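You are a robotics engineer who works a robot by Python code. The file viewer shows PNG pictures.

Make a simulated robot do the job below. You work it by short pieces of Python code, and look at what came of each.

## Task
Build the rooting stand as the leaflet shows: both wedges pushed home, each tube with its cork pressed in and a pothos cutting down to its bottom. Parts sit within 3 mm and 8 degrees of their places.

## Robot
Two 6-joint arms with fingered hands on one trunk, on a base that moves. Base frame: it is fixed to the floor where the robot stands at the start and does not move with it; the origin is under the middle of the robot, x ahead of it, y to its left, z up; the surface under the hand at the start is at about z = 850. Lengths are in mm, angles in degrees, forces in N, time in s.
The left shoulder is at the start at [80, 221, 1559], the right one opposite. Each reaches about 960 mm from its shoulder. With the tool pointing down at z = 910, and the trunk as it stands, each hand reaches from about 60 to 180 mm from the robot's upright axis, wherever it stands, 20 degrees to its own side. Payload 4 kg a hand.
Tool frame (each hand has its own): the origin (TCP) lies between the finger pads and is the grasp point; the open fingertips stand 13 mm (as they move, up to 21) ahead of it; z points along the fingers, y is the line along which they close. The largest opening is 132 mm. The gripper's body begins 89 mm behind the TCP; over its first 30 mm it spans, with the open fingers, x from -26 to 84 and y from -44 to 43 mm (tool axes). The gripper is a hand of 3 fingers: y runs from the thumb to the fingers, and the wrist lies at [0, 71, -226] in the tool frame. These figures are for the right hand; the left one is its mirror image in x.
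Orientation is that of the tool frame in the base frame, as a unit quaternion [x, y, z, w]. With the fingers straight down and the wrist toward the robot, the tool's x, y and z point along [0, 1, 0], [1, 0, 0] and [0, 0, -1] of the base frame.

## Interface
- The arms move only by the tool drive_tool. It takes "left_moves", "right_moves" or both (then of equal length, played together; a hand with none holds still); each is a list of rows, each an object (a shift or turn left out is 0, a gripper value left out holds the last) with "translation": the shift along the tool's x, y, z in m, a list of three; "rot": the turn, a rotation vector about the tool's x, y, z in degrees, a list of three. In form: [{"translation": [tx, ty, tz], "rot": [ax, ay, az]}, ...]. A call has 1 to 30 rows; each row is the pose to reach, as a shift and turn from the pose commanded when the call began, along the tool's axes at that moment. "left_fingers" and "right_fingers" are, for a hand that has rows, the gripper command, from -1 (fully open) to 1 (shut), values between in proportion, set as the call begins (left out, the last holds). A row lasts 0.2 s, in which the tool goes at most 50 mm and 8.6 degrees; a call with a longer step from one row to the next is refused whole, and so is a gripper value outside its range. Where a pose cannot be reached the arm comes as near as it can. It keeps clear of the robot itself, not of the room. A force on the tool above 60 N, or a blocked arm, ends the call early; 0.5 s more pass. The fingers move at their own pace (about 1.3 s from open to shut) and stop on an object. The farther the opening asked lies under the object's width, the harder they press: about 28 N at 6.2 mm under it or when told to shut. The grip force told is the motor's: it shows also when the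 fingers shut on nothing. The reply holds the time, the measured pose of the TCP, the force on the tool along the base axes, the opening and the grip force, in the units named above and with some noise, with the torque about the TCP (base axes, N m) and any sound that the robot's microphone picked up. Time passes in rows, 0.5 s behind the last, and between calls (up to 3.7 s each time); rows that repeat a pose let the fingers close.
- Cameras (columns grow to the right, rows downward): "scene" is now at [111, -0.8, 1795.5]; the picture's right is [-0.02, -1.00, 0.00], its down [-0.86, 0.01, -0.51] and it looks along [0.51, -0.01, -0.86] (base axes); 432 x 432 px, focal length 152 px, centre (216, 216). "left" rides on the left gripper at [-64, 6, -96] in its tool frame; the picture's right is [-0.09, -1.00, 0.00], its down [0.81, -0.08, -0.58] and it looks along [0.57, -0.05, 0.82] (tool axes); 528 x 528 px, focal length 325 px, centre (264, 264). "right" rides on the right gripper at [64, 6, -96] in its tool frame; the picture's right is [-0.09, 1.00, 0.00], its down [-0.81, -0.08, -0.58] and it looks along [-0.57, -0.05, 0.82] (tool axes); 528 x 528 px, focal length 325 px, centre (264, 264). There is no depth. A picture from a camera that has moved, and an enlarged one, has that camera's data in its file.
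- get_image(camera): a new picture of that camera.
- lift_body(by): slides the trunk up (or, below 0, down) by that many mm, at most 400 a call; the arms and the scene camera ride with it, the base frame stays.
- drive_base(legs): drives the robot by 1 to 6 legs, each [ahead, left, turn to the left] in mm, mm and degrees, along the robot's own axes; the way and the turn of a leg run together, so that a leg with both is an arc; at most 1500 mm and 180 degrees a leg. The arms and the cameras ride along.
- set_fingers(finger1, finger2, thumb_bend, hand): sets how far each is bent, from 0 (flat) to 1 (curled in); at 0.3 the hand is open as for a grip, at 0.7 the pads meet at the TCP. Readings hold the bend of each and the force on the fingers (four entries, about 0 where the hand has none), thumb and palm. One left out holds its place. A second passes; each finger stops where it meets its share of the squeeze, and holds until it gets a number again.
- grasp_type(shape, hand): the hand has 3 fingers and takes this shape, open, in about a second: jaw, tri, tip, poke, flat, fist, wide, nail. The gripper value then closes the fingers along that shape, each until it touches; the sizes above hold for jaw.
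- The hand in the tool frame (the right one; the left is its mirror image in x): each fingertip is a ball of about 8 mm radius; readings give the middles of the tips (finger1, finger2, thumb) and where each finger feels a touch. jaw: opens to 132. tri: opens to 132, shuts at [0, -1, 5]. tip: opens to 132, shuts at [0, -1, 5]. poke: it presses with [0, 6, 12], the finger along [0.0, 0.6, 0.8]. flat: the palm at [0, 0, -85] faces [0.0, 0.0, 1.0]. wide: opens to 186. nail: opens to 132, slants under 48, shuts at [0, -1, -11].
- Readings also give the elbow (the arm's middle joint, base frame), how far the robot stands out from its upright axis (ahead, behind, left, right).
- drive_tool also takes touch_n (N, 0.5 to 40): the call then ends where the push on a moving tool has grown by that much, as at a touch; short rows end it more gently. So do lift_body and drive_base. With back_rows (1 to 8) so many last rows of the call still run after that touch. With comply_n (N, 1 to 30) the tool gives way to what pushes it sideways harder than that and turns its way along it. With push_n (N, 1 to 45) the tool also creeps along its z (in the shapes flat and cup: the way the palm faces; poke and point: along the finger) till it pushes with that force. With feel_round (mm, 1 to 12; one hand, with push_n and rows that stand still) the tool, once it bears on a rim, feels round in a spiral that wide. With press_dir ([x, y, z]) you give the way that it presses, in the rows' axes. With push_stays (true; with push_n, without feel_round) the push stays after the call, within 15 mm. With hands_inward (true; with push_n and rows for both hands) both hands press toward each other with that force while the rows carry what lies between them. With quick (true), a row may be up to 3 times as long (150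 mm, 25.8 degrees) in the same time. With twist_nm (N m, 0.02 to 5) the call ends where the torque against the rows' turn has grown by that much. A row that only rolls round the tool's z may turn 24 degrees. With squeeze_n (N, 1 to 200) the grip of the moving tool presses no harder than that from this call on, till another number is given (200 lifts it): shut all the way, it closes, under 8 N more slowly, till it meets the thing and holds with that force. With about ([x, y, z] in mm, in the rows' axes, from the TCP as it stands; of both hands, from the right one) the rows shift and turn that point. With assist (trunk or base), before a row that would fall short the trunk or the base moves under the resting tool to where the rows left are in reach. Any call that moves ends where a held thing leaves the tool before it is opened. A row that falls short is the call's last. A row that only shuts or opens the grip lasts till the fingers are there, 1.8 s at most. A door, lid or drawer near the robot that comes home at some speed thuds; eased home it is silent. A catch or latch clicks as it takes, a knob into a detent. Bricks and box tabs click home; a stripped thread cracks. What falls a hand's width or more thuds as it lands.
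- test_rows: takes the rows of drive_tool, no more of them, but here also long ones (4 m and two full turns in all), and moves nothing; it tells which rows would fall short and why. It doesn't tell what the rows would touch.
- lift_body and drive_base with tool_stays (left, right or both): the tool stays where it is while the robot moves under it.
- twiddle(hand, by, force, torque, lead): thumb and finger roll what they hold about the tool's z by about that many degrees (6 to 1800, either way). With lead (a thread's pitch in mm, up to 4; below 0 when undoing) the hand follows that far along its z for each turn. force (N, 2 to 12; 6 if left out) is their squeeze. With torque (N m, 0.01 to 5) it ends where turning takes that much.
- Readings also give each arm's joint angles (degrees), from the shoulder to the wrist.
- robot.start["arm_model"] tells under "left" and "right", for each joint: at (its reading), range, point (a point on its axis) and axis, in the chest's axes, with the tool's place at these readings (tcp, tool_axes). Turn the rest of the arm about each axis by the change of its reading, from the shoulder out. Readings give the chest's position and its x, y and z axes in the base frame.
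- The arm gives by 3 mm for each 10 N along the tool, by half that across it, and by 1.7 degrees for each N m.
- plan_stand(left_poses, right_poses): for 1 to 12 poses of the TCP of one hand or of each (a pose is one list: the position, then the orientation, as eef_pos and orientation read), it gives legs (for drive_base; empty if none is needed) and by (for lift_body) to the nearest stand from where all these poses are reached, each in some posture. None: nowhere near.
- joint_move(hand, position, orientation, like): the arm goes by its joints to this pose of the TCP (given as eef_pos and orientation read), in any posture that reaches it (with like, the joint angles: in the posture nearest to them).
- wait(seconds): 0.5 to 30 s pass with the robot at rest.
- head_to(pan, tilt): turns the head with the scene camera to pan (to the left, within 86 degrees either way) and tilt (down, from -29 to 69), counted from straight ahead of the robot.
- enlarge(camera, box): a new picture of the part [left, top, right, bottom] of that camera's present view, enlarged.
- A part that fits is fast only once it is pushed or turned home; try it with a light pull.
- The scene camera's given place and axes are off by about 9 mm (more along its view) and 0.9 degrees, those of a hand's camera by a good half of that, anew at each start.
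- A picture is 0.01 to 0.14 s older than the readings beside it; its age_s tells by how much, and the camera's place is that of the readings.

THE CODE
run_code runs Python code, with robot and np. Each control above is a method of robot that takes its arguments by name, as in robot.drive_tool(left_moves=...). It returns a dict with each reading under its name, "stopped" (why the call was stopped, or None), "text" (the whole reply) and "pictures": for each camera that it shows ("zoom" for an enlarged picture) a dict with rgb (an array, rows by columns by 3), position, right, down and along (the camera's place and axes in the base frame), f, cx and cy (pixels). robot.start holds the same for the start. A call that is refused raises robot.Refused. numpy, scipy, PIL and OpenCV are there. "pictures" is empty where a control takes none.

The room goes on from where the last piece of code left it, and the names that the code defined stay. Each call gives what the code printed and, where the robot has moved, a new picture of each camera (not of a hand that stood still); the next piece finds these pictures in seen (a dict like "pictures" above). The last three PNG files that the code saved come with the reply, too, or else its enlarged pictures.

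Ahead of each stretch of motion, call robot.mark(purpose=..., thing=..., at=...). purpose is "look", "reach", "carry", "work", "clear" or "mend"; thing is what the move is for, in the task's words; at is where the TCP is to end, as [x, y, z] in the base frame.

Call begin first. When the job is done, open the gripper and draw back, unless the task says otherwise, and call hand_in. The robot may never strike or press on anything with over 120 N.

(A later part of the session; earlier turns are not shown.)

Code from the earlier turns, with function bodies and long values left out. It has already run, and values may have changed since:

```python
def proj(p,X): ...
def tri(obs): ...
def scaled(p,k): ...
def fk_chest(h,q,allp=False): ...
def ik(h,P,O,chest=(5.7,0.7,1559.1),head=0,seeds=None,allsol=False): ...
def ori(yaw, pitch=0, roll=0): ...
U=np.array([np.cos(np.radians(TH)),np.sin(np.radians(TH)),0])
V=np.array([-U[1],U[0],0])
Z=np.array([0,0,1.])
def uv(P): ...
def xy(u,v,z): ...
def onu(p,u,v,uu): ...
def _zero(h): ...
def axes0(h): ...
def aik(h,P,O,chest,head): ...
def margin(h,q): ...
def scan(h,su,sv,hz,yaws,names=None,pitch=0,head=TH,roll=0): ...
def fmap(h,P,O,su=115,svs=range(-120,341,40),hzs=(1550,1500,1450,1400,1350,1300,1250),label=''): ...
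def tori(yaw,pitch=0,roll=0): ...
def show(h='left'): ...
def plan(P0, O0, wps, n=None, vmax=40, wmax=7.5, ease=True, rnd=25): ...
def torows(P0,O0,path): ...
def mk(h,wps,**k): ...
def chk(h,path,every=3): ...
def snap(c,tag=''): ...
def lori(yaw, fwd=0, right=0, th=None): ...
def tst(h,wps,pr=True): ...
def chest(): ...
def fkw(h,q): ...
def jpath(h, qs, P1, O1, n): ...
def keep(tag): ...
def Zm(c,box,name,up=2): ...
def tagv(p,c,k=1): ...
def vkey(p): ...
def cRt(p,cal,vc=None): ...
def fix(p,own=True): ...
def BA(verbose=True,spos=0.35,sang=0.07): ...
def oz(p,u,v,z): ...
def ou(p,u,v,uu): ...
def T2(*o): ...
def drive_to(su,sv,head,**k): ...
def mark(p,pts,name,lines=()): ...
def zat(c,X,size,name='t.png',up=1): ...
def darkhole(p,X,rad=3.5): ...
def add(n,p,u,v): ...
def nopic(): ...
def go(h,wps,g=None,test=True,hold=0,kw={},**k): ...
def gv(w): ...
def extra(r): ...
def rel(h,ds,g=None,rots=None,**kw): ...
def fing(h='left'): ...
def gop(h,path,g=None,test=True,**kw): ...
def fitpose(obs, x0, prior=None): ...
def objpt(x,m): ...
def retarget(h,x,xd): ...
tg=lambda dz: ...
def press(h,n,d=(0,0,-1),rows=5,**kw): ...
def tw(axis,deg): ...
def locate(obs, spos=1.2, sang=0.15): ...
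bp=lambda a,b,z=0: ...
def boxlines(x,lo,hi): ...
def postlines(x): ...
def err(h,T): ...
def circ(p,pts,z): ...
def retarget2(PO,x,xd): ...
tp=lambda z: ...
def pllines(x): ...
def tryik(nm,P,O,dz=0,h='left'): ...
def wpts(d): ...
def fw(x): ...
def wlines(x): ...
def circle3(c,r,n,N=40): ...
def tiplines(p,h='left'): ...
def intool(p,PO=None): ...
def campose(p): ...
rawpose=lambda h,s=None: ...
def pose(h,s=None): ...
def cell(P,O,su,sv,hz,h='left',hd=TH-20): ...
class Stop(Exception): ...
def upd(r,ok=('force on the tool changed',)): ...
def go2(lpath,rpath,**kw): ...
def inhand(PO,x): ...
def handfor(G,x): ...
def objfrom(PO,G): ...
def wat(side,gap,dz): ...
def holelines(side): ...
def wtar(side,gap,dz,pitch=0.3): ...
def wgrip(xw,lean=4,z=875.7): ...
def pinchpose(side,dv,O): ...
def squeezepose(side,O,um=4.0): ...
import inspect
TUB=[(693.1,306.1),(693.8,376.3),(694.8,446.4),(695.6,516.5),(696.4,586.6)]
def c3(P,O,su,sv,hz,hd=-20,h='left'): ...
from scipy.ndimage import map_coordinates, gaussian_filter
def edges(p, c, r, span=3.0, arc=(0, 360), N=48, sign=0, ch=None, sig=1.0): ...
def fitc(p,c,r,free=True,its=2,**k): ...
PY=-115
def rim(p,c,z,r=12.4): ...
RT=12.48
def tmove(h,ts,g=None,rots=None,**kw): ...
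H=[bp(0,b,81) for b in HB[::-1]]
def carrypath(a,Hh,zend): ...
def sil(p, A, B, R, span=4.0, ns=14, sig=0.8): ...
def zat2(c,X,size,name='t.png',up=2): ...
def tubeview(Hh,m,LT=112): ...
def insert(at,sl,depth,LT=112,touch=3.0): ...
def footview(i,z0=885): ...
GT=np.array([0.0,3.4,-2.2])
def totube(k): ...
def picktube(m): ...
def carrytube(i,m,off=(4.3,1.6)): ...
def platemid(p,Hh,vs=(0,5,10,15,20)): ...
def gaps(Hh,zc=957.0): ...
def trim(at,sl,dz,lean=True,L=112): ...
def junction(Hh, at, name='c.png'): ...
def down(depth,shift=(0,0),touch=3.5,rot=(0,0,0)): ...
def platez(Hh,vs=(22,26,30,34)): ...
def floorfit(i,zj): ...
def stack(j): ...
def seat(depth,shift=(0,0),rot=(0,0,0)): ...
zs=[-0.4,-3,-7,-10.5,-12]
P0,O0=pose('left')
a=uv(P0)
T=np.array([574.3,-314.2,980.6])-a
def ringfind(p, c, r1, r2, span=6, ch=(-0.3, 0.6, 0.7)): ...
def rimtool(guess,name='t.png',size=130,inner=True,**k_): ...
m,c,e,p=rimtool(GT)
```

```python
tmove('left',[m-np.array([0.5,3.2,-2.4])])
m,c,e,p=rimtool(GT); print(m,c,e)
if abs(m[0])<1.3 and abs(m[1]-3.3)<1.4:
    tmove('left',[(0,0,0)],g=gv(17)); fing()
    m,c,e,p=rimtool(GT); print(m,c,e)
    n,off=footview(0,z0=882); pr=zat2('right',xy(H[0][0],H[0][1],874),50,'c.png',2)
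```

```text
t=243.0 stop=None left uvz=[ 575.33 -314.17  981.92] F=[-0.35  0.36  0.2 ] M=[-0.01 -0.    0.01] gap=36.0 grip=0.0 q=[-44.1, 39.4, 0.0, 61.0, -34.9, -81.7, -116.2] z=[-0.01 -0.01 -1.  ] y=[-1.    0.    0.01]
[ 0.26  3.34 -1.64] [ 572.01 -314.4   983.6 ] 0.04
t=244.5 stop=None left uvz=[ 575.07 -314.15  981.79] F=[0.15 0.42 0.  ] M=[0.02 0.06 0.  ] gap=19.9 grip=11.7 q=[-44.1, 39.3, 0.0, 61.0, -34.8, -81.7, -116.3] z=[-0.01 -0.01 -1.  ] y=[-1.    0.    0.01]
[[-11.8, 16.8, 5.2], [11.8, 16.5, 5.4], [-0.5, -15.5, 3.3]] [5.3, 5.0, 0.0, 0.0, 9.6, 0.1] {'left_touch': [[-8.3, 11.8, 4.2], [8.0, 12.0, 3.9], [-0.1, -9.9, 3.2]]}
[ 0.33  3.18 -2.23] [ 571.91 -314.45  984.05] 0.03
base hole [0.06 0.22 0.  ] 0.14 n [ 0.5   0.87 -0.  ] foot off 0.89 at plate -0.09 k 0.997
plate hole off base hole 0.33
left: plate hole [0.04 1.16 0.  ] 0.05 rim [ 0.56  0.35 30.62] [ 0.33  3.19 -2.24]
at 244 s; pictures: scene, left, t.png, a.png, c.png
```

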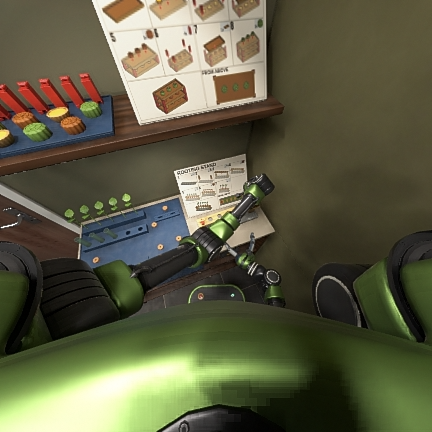

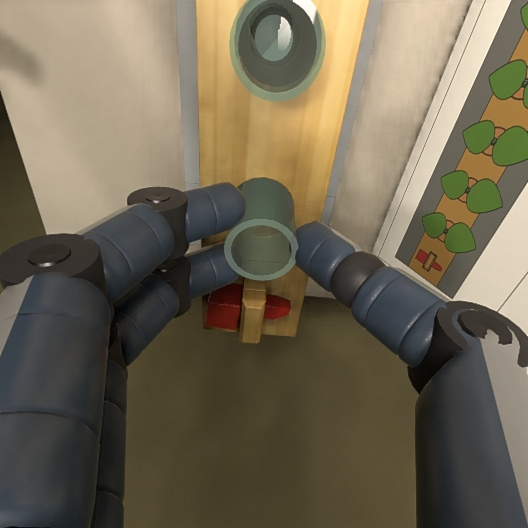

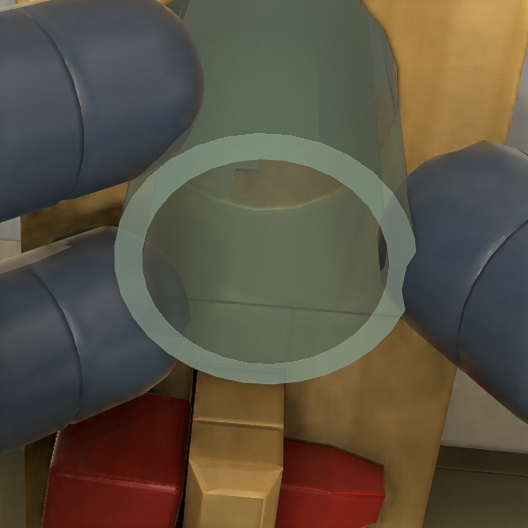

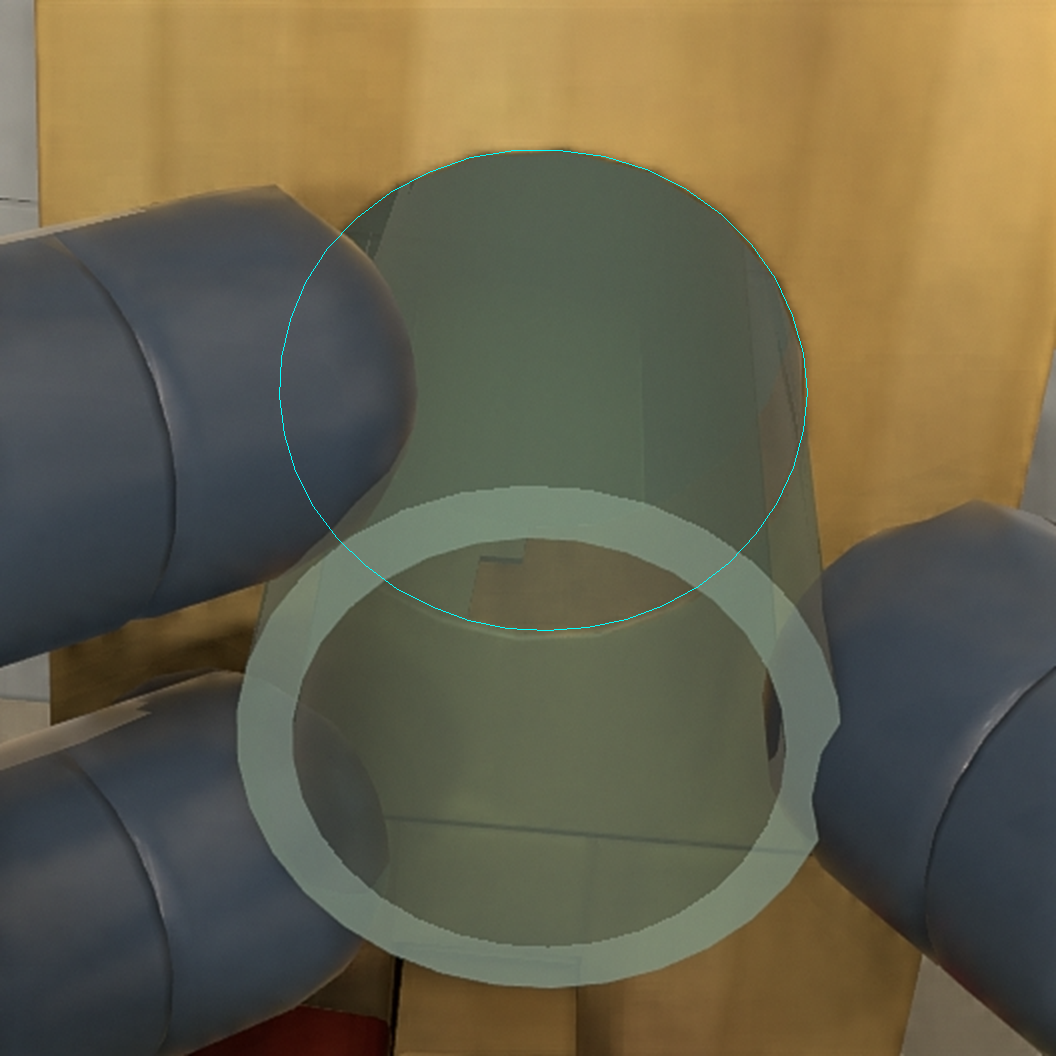

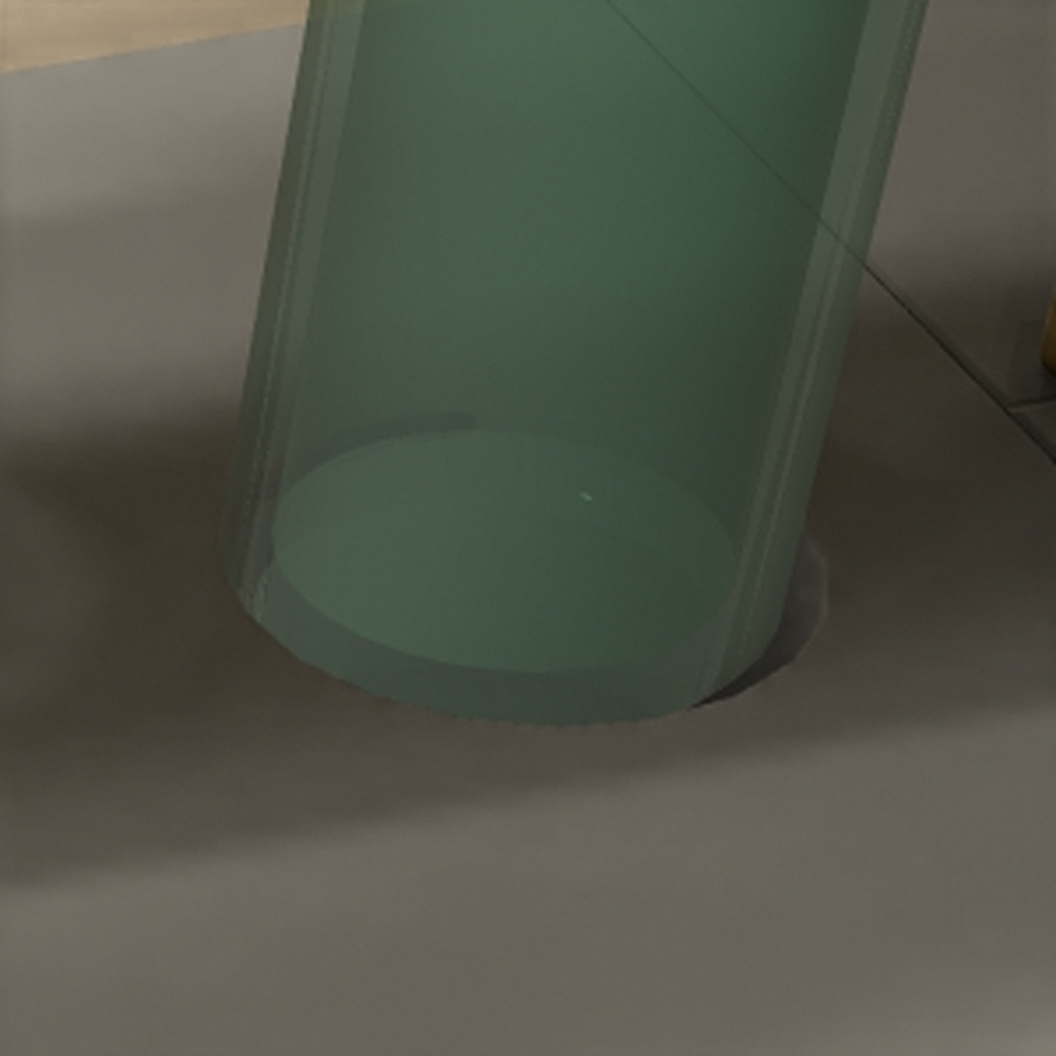

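```python
def swing(df,dt=(0,0),dz=0,L=108):
    # move the foot by df and the top by dt
    df=np.array(df,float); dt=np.array(dt,float); s=(dt-df)/L
    return rel('left',[np.r_[dt,dz]],rots=[np.degrees([-s[1],s[0],0])])
swing((-1.5,-0.6),(-0.3,0.3))
n,off=footview(0,z0=882); pr=zat2('right',xy(H[0][0],H[0][1],874),50,'c.png',2)
```

```text
t=244.9 stop=None left uvz=[ 574.37 -314.41  981.86] F=[-0.61  0.02  0.8 ] M=[0.02 0.02 0.01] gap=19.9 grip=11.8 q=[-44.0, 39.2, 0.0, 61.2, -34.6, -81.7, -116.3] z=[-0.02 -0.02 -1.  ] y=[-1.    0.    0.02]
base hole [0.09 0.17 0.  ] 0.16 n [ 0.5   0.87 -0.  ] foot off 0.44 at plate 0.05 k 0.997
plate hole off base hole 0.35
left: plate hole [-0.67  0.86  0.  ] 0.06 rim [ 0.14  0.16 30.74] [ 0.27  2.92 -2.29]
at 245 s; pictures: scene, t.png, a.png, c.png
```

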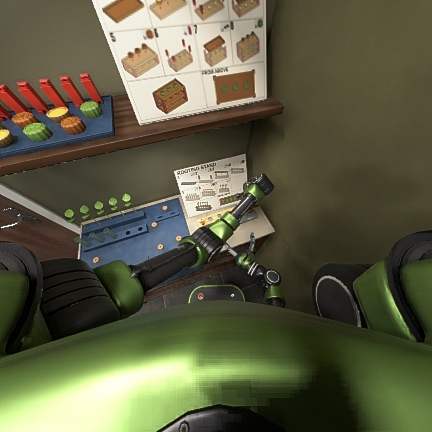

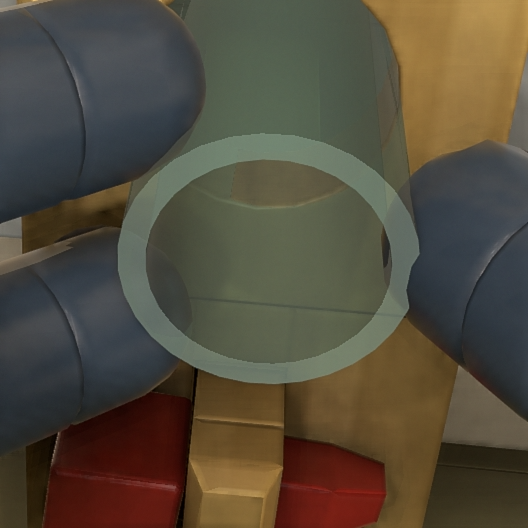

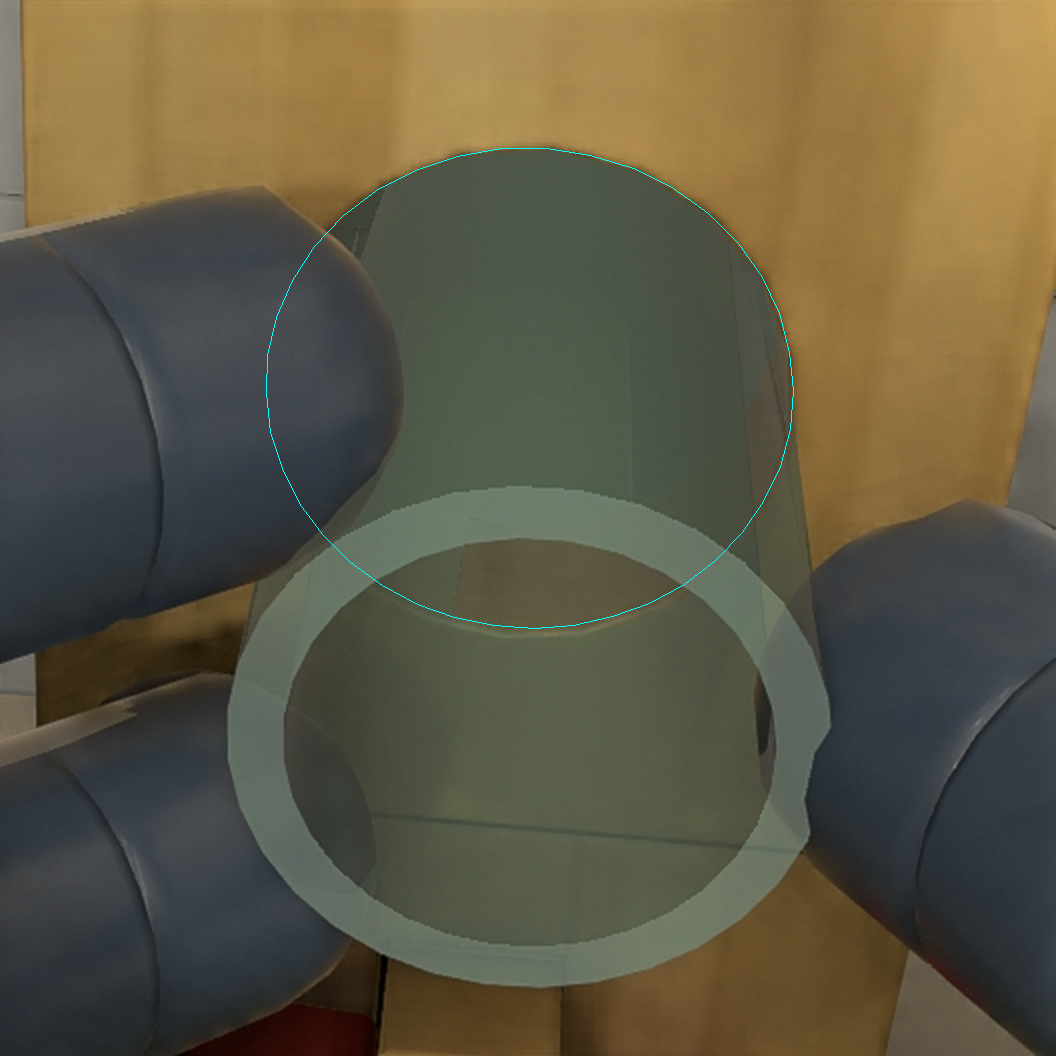

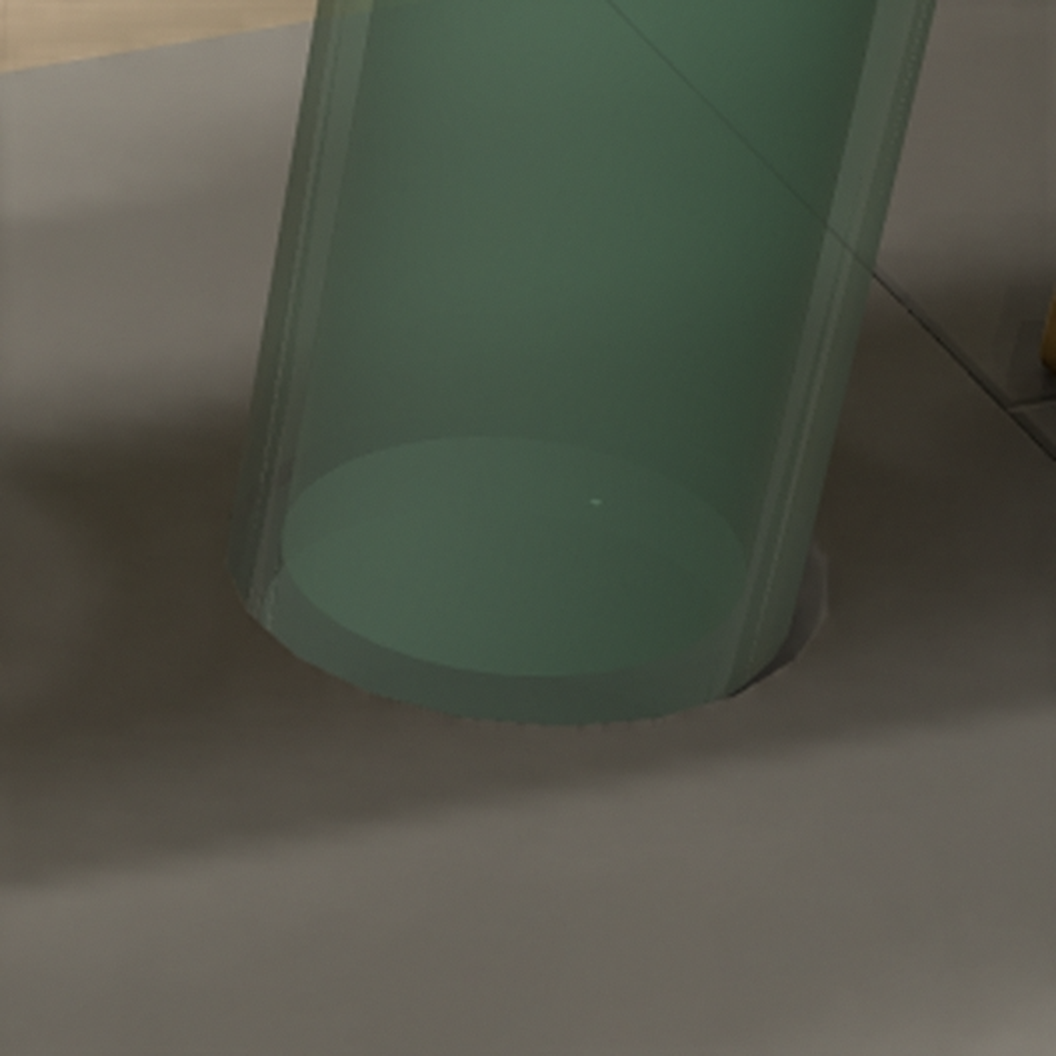

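```python
zs=[-0.3,-3,-7,-10.5,-12]
r=rel('left',[(-0.4,-0.3,z) for z in zs],rots=[(-0.17,0.03,0)]*5,touch_n=3.0); fing()
m,c,e,p=rimtool(m); print('held',m,c,e)
pr=zat2('right',xy(H[0][0],H[0][1],874),50,'c.png',2)
```

```text
t=246.7 stop=stopped in row 5 (left hand): the force on the tool changed by as much as was asked; the commanded pose now lies on the row's line, as far along as the tool got left uvz=[ 573.23 -315.14  971.92] F=[-0.75  0.31  0.6 ] M=[0.03 0.01 0.02] gap=19.8 grip=12.6 q=[-43.9, 39.1, 0.0, 59.7, -34.2, -80.0, -115.2] z=[-0.02 -0.03 -1.  ] y=[-1.    0.    0.02]
  > stopped in row 5 (left hand): the force on the tool changed by as much as was asked; the commanded pose now lies on the row's line, as far along as the tool got
[[-12.2, 16.0, 4.2], [12.7, 16.1, 5.2], [0.4, -15.8, 2.7]] [6.6, 5.7, 0.1, 0.1, 11.2, 0.1] {'left_touch': [[-7.8, 12.3, 4.2], [7.5, 10.8, 3.7], [-0.8, -10.0, 3.1]]}
held [ 0.7   2.94 -2.11] [ 570.33 -315.78  974.1 ] 0.05
at 247 s; pictures: scene, left, t.png, c.png
```

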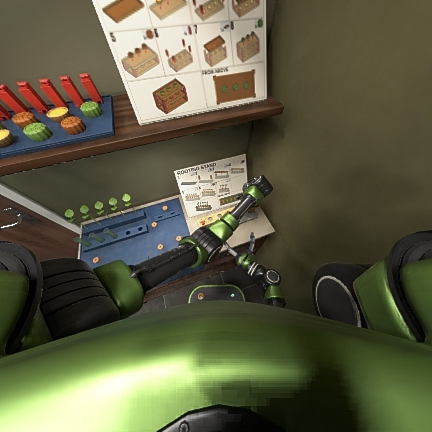

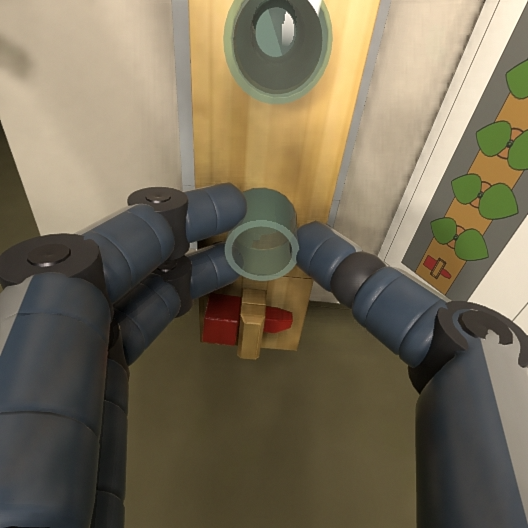

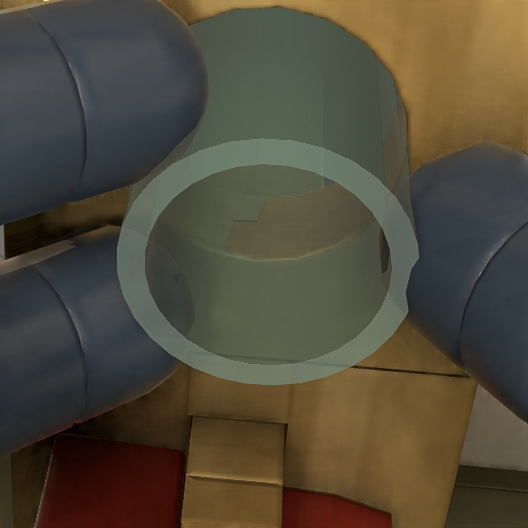

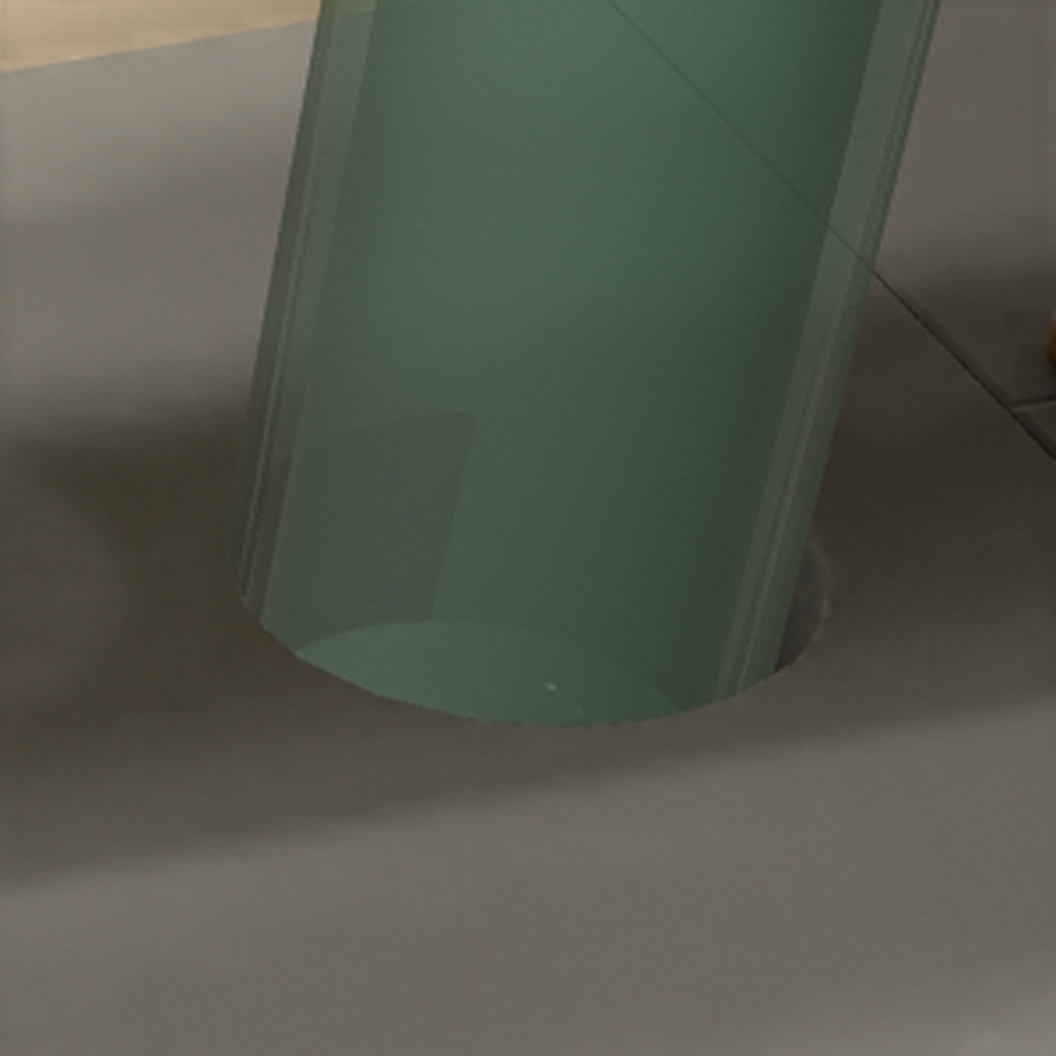

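```python
def totube(k):
    P0,O0=pose('left'); a=uv(P0); t=np.array(TUB[k])+(1.0,4.2)
    robot.mark(purpose='clear',thing='tube',at=xy(a[0],a[1],1000).tolist())
    wps=[(xy(a[0]-1,a[1],1002),O0),(xy(a[0]+10,a[1]+35,1020),tori(-178)),(xy(655,max(60,a[1]+190),1025),tori(-150)),(xy(t[0]-3,t[1]-25,1024),tori(PY)),(xy(t[0],t[1],1012),tori(PY)),(xy(t[0],t[1],1001),tori(PY))]
    rel('left',[(0,0,0)],g=gv(37))
    robot.mark(purpose='reach',thing='tube',at=xy(t[0],t[1],972).tolist())
    gop('left',plan(P0,O0,wps,rnd=12,vmax=44))
    P0,O0=pose('left'); g=O0.T@(xy(TUB[k][0]+1,TUB[k][1]-1,975)-P0)
    m,c,e,p=rimtool(g); print('rim',m,c,e); return m
GT=np.array([0.2,3.3,-2.2])
m=totube(2)
pr=zat2('right',xy(H[0][0],H[0][1]+28,925),190,'b.png',2)
m=picktube(m)
```

```text
t=248.0 stop=None left uvz=[ 572.99 -315.19  971.73] F=[-0.1  -0.01  0.  ] M=[-0.02 -0.01  0.  ] gap=38.1 grip=0.2 q=[-43.9, 39.1, 0.0, 59.8, -34.3, -80.0, -115.2] z=[-0.02 -0.03 -1.  ] y=[-1.    0.    0.02]
t=253.6 stop=None left uvz=[ 696.83  451.54 1001.03] F=[0.1  0.01 1.  ] M=[ 0.   -0.03  0.01] gap=38.7 grip=0.2 q=[39.0, 14.7, 0.0, 103.8, -27.8, -88.4, -140.6] z=[-0.  0. -1.] y=[-0.42 -0.91 -0.  ]
rim [ 2.7   5.57 26.17] [696.91 445.39 974.84] 0.01
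t=254.7 stop=None left uvz=[698.25 447.96 971.14] F=[-1.63  0.09 -0.4 ] M=[ 0.   -0.03  0.02] gap=38.7 grip=0.1 q=[38.5, 13.3, 0.0, 100.4, -28.2, -84.5, -138.1] z=[-0.  0. -1.] y=[-0.42 -0.91  0.  ]
rim [-0.85  3.25 -3.23] 0.02
t=255.4 stop=None left uvz=[698.85 447.61 973.64] F=[-0.19 -0.13 -1.  ] M=[-0.    0.02  0.02] gap=38.7 grip=0.0 q=[38.5, 13.3, 0.0, 100.6, -28.1, -84.6, -138.1] z=[ 0.  0. -1.] y=[-0.42 -0.91 -0.  ]
rim [-0.57  3.01 -2.5 ] 0.01
t=256.9 stop=None left uvz=[698.43 447.25 973.23] F=[-0.69 -0.09 -0.2 ] M=[-0.02  0.02  0.03] gap=20.6 grip=19.2 q=[38.5, 13.2, 0.0, 100.6, -28.1, -84.6, -138.1] z=[-0.  0. -1.] y=[-0.42 -0.91 -0.  ]
[[-11.9, 16.1, 3.9], [12.0, 15.5, 4.2], [0.0, -15.8, 1.7]] [8.6, 9.0, 0.0, 0.0, 15.4, 0.0] {'left_touch': [[-8.6, 11.3, 4.3], [7.5, 11.4, 4.0], [0.9, -10.2, 2.9]]}
held [ 0.11  2.67 -3.81] 0.03
at 257 s; pictures: scene, left, b.png, t.png
```

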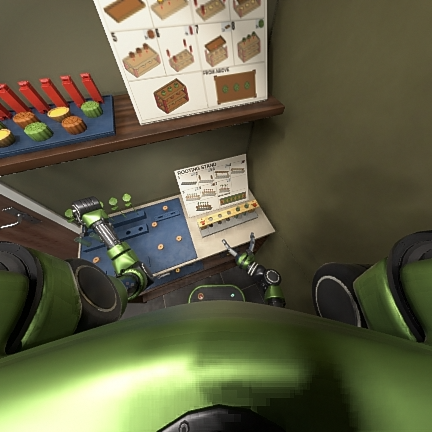

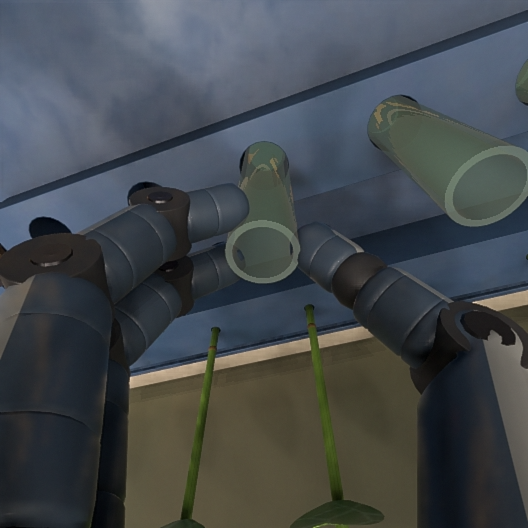

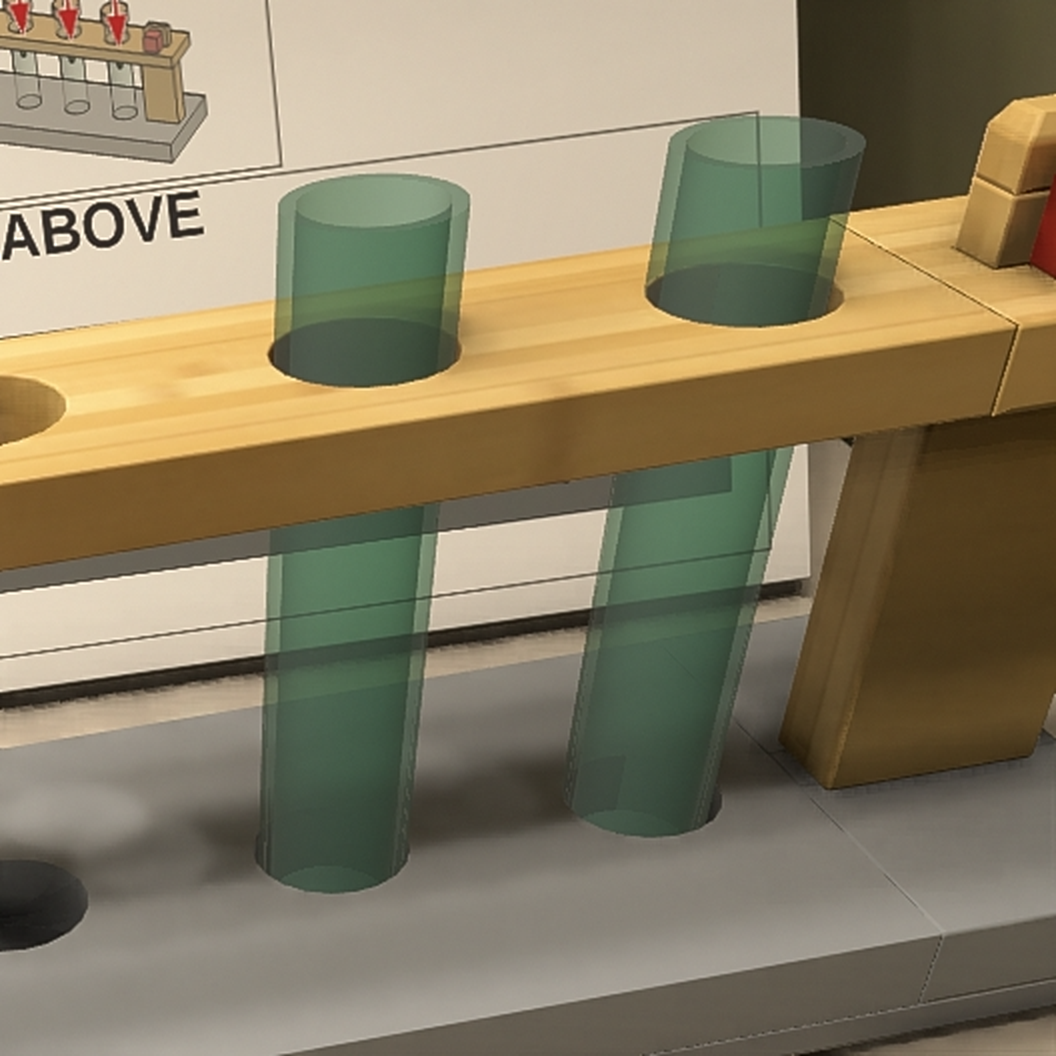

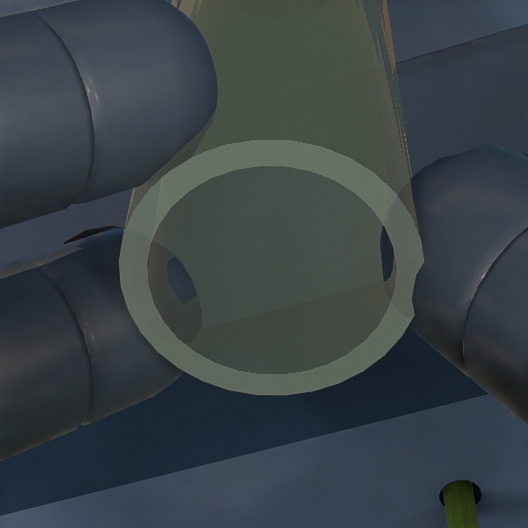

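```python
OPL=tw((0,1,0),0.9)@tw((1,0,0),-0.3)@tori(180)
def carrytube(i,m,off=(2.3,3.8)):
    P0,O0=pose('left'); a=uv(P0); Hh=H[i]; T=Hh[:2]+off
    robot.mark(purpose='carry',thing='tube',at=xy(T[0],T[1],971).tolist())
    wps=[(xy(a[0],a[1],1024),O0),(xy(652,max(60,Hh[1]+190),1094),tori(-150)),(xy(T[0]+26,T[1]+30,1102),tw((0,1,0),0.9)@tori(-178)),(xy(T[0],T[1],1096),OPL),(xy(T[0],T[1],1077),OPL)]
    path=[(P0+[0,0,5],O0)]+plan(P0+[0,0,5],O0,wps,rnd=10)
    gop('left',path); fing()
    m,c,e,p=rimtool(m); print('held',m,e)
    return m
def gaps(Hh,zc=957.0,v0=1.5):
    global FT
    res=[]
    p=zat2('left',xy(Hh[0],Hh[1],zc+6),130,'a.png',2)
    um,wd,sp=platemid(p,Hh); P0,O0=pose('left')
    pr=zat2('right',xy(Hh[0],Hh[1],zc+8),110,'b.png',2)
    cam=uv(fix(pr)['position']); az=np.degrees(np.arctan2(*(cam[:2]-Hh[:2])[::-1]))
    cr,rr,e,E=fitc(pr,Hh,13.4,free=False,sign=1,span=3.0,arc=(az-90,az+90),ch=(1,0.3,-0.5),its=3,sig=1.5,N=60)
    for cam,p_,c,dz,name in(('left',p,np.array([um,Hh[1]+v0,Hh[2]]),36,'a.png'),('right',pr,cr,26,'b.png')):
        A=np.r_[c[:2],zc]; B=np.r_[c[:2],zc+dz]
        n,o0,o1,k,L=sil(p_,A,B,RT,span=6,sig=1.2,ns=20)
        mark(p_,[],name,L+[circle3(xy(*c),13.4,Z)])
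        s=(o1-o0)/dz; res.append((n[:2],o0-s*(zc-Hh[2]),s)); print(cam,'off',round(o0,2),round(o1,2),'k',round(k,3),'hole',c-Hh,(round(wd,1),round(sp,2)) if cam=='left' else round(e,2))
    N=np.array([r[0] for r in res]); at=np.linalg.solve(N,[r[1] for r in res]); sl=np.linalg.solve(N,[r[2] for r in res])
    mm,top,_,_=rimtool(m); zf=top[2]-111.5
    FT=(O0.T@(xy(um+at[0]+sl[0]*(zf-Hh[2]),Hh[1]+v0+at[1],zf)-P0),mm)
    print('off',at,'lean over 110',sl*110,'rim off foot u',round(top[0]-um-at[0],2),'edge over rim',round(zf-Hh[2],1)); return at,sl
m=carrytube(2,m)
at,sl=gaps(H[2],zc=972)
```

```text
t=262.6 stop=None left uvz=[ 571.78 -198.17 1078.69] F=[0.15 0.42 0.1 ] M=[0.03 0.01 0.01] gap=19.4 grip=13.3 q=[-38.6, 28.0, 0.0, 97.7, -32.9, -100.4, -134.8] z=[-0.02 -0.01 -1.  ] y=[-1.    0.    0.02]
[[-11.8, 14.8, 3.4], [12.0, 15.5, 4.2], [0.5, -17.2, 3.5]] [5.9, 7.3, 0.1, 0.1, 11.2, 0.1] {'left_touch': [[-6.6, 10.8, 4.0], [7.4, 10.5, 4.2], [1.0, -10.4, 3.0]]}
held [ 0.23  1.74 -3.53] 0.04
left off -0.6 -0.0 k 1.043 hole [-1.5  1.5  0. ] (np.float64(50.1), np.float64(0.03))
right off 5.2 5.5 k 1.004 hole [-0.95 -1.94  0.  ] 0.92
off [-1.23  5.21] lean over 110 [1.77 1.03] rim off foot u 2.08 edge over rim 17.3
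at 263 s; pictures: scene, left, a.png, b.png, t.png
```

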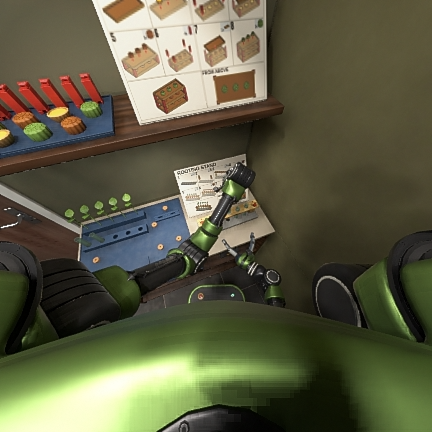

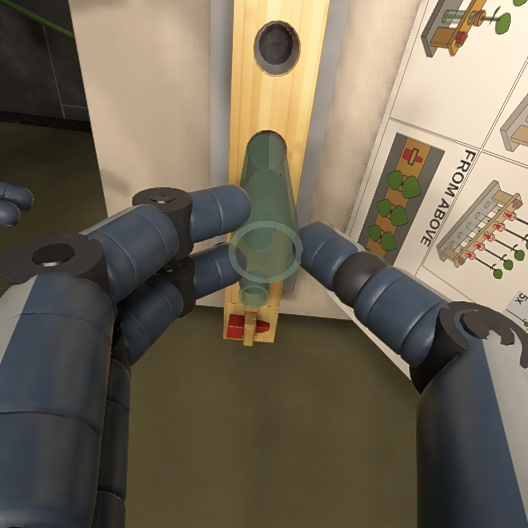

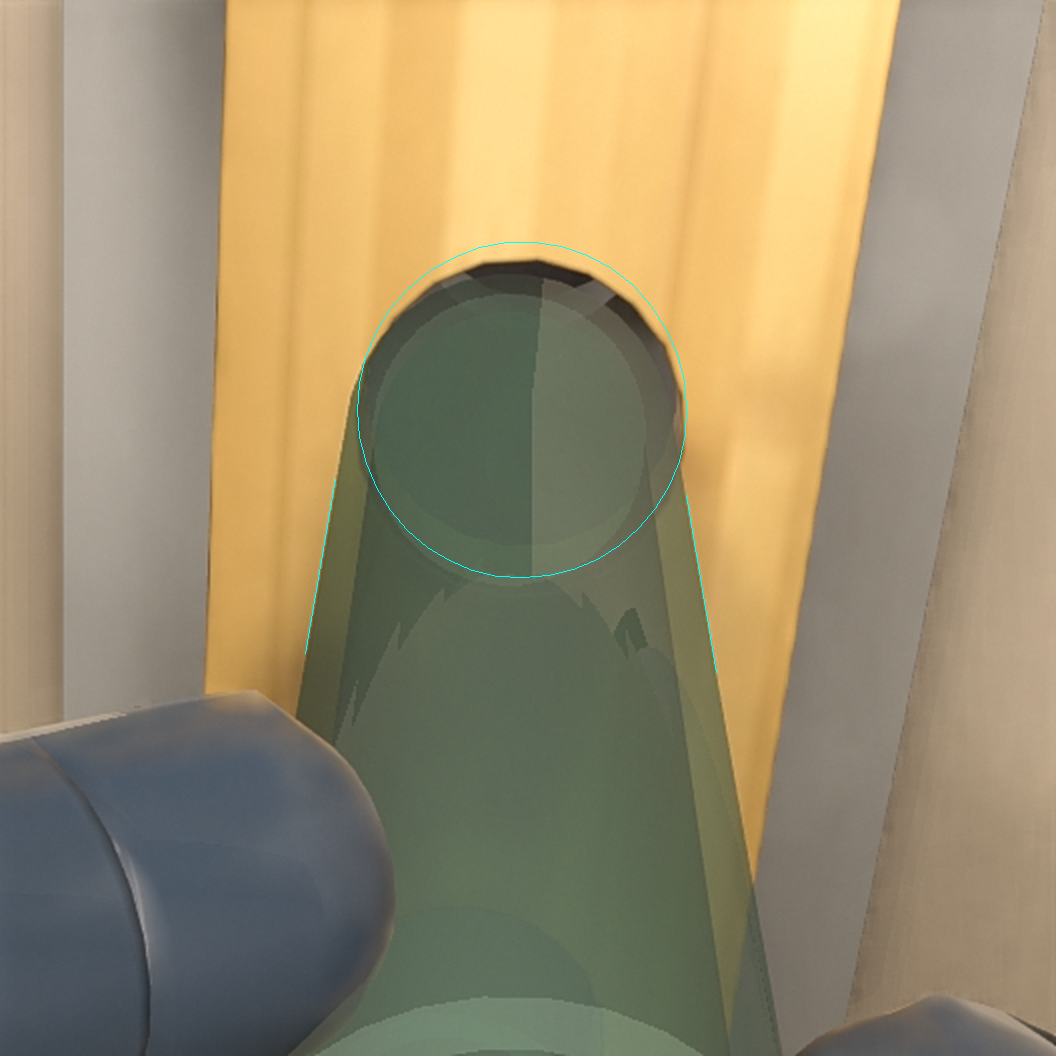

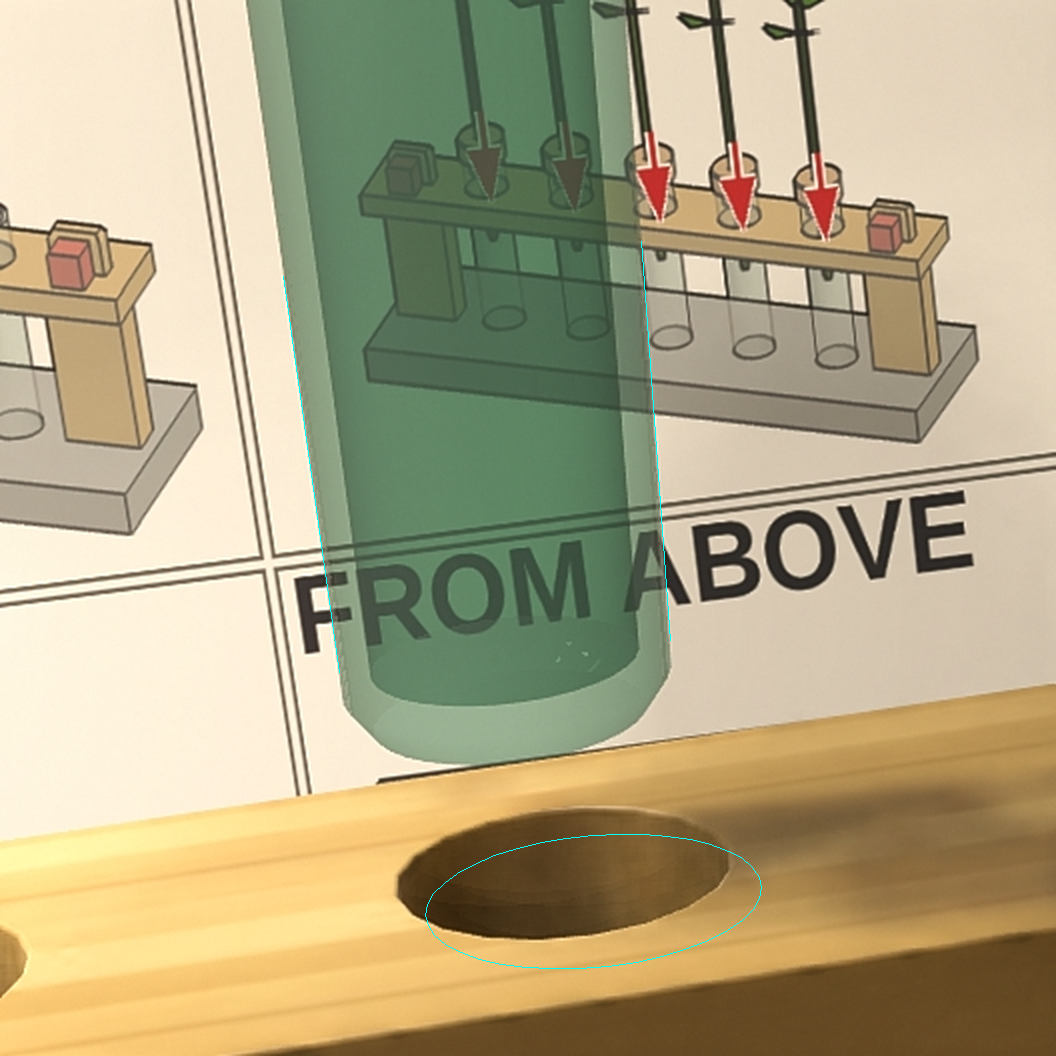

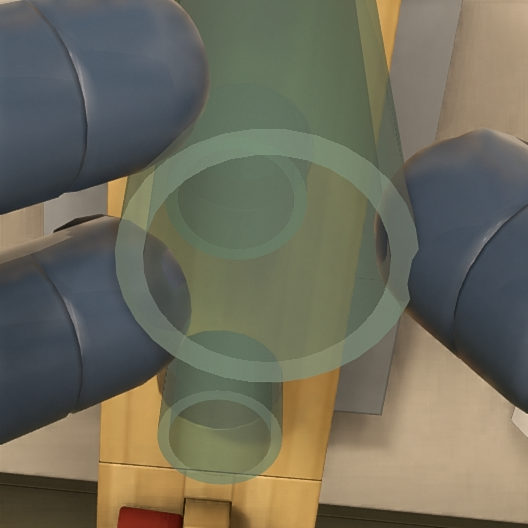

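```python
def discfind(p,c,r,arc=(0,360),span=(9,5),ch=(1,0.3,-0.5),sg=1,st=0.5):
    q=fix(p); g=gaussian_filter(p['rgb'].astype(float)@np.array(ch,float),1.5); an=np.radians(np.linspace(arc[0],arc[1],40,endpoint=False)); best=(-1e9,)
    D=np.stack([np.cos(an),np.sin(an),0*an],1); M=np.array([U,V,Z])
    def val(cc,r):
        px=proj(q,(cc+r*D)@M); return map_coordinates(g,[px[:,1]-.5,px[:,0]-.5],order=1,mode='nearest')
    for du in np.arange(-span[0],span[0]+.1,st):
        for dv in np.arange(-span[1],span[1]+.1,st):
            cc=np.array(c,float)+[du,dv,0]; d=sg*(val(cc,r+0.8)-val(cc,r-0.8)); s=np.mean(np.sign(d)*np.sqrt(np.abs(d)))
            if s>best[0]: best=(s,cc)
    return best[1]
def holeR(pr,Hh,r=13.4,ch=(1,0.3,-0.5),half=90):
    cam=uv(fix(pr)['position']); az=np.degrees(np.arctan2(*(cam[:2]-Hh[:2])[::-1])); arc=(az-half,az+half)
    return fitc(pr,discfind(pr,Hh,r,arc,ch=ch),r,free=False,sign=1,span=1.5,arc=arc,ch=ch,its=2,sig=1.5,N=60)
_g=inspect.getsource(gaps).replace("cr,rr,e,E=fitc(pr,Hh,13.4,free=False,sign=1,span=3.0,arc=(az-90,az+90),ch=(1,0.3,-0.5),its=3,sig=1.5,N=60)","cr,rr,e,E=holeR(pr,Hh)"); exec(_g)
at,sl=gaps(H[2],zc=972)
```

```text
left off -0.6 -0.0 k 1.043 hole [-1.5  1.5  0. ] (np.float64(50.1), np.float64(0.03))
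right off 3.1 3.3 k 1.028 hole [ 5.49 -0.56  0.  ] 0.08
off [-1.1   3.13] lean over 110 [1.8  0.61] rim off foot u 1.95 edge over rim 17.3
at 263 s; pictures: a.png, b.png, t.png
```

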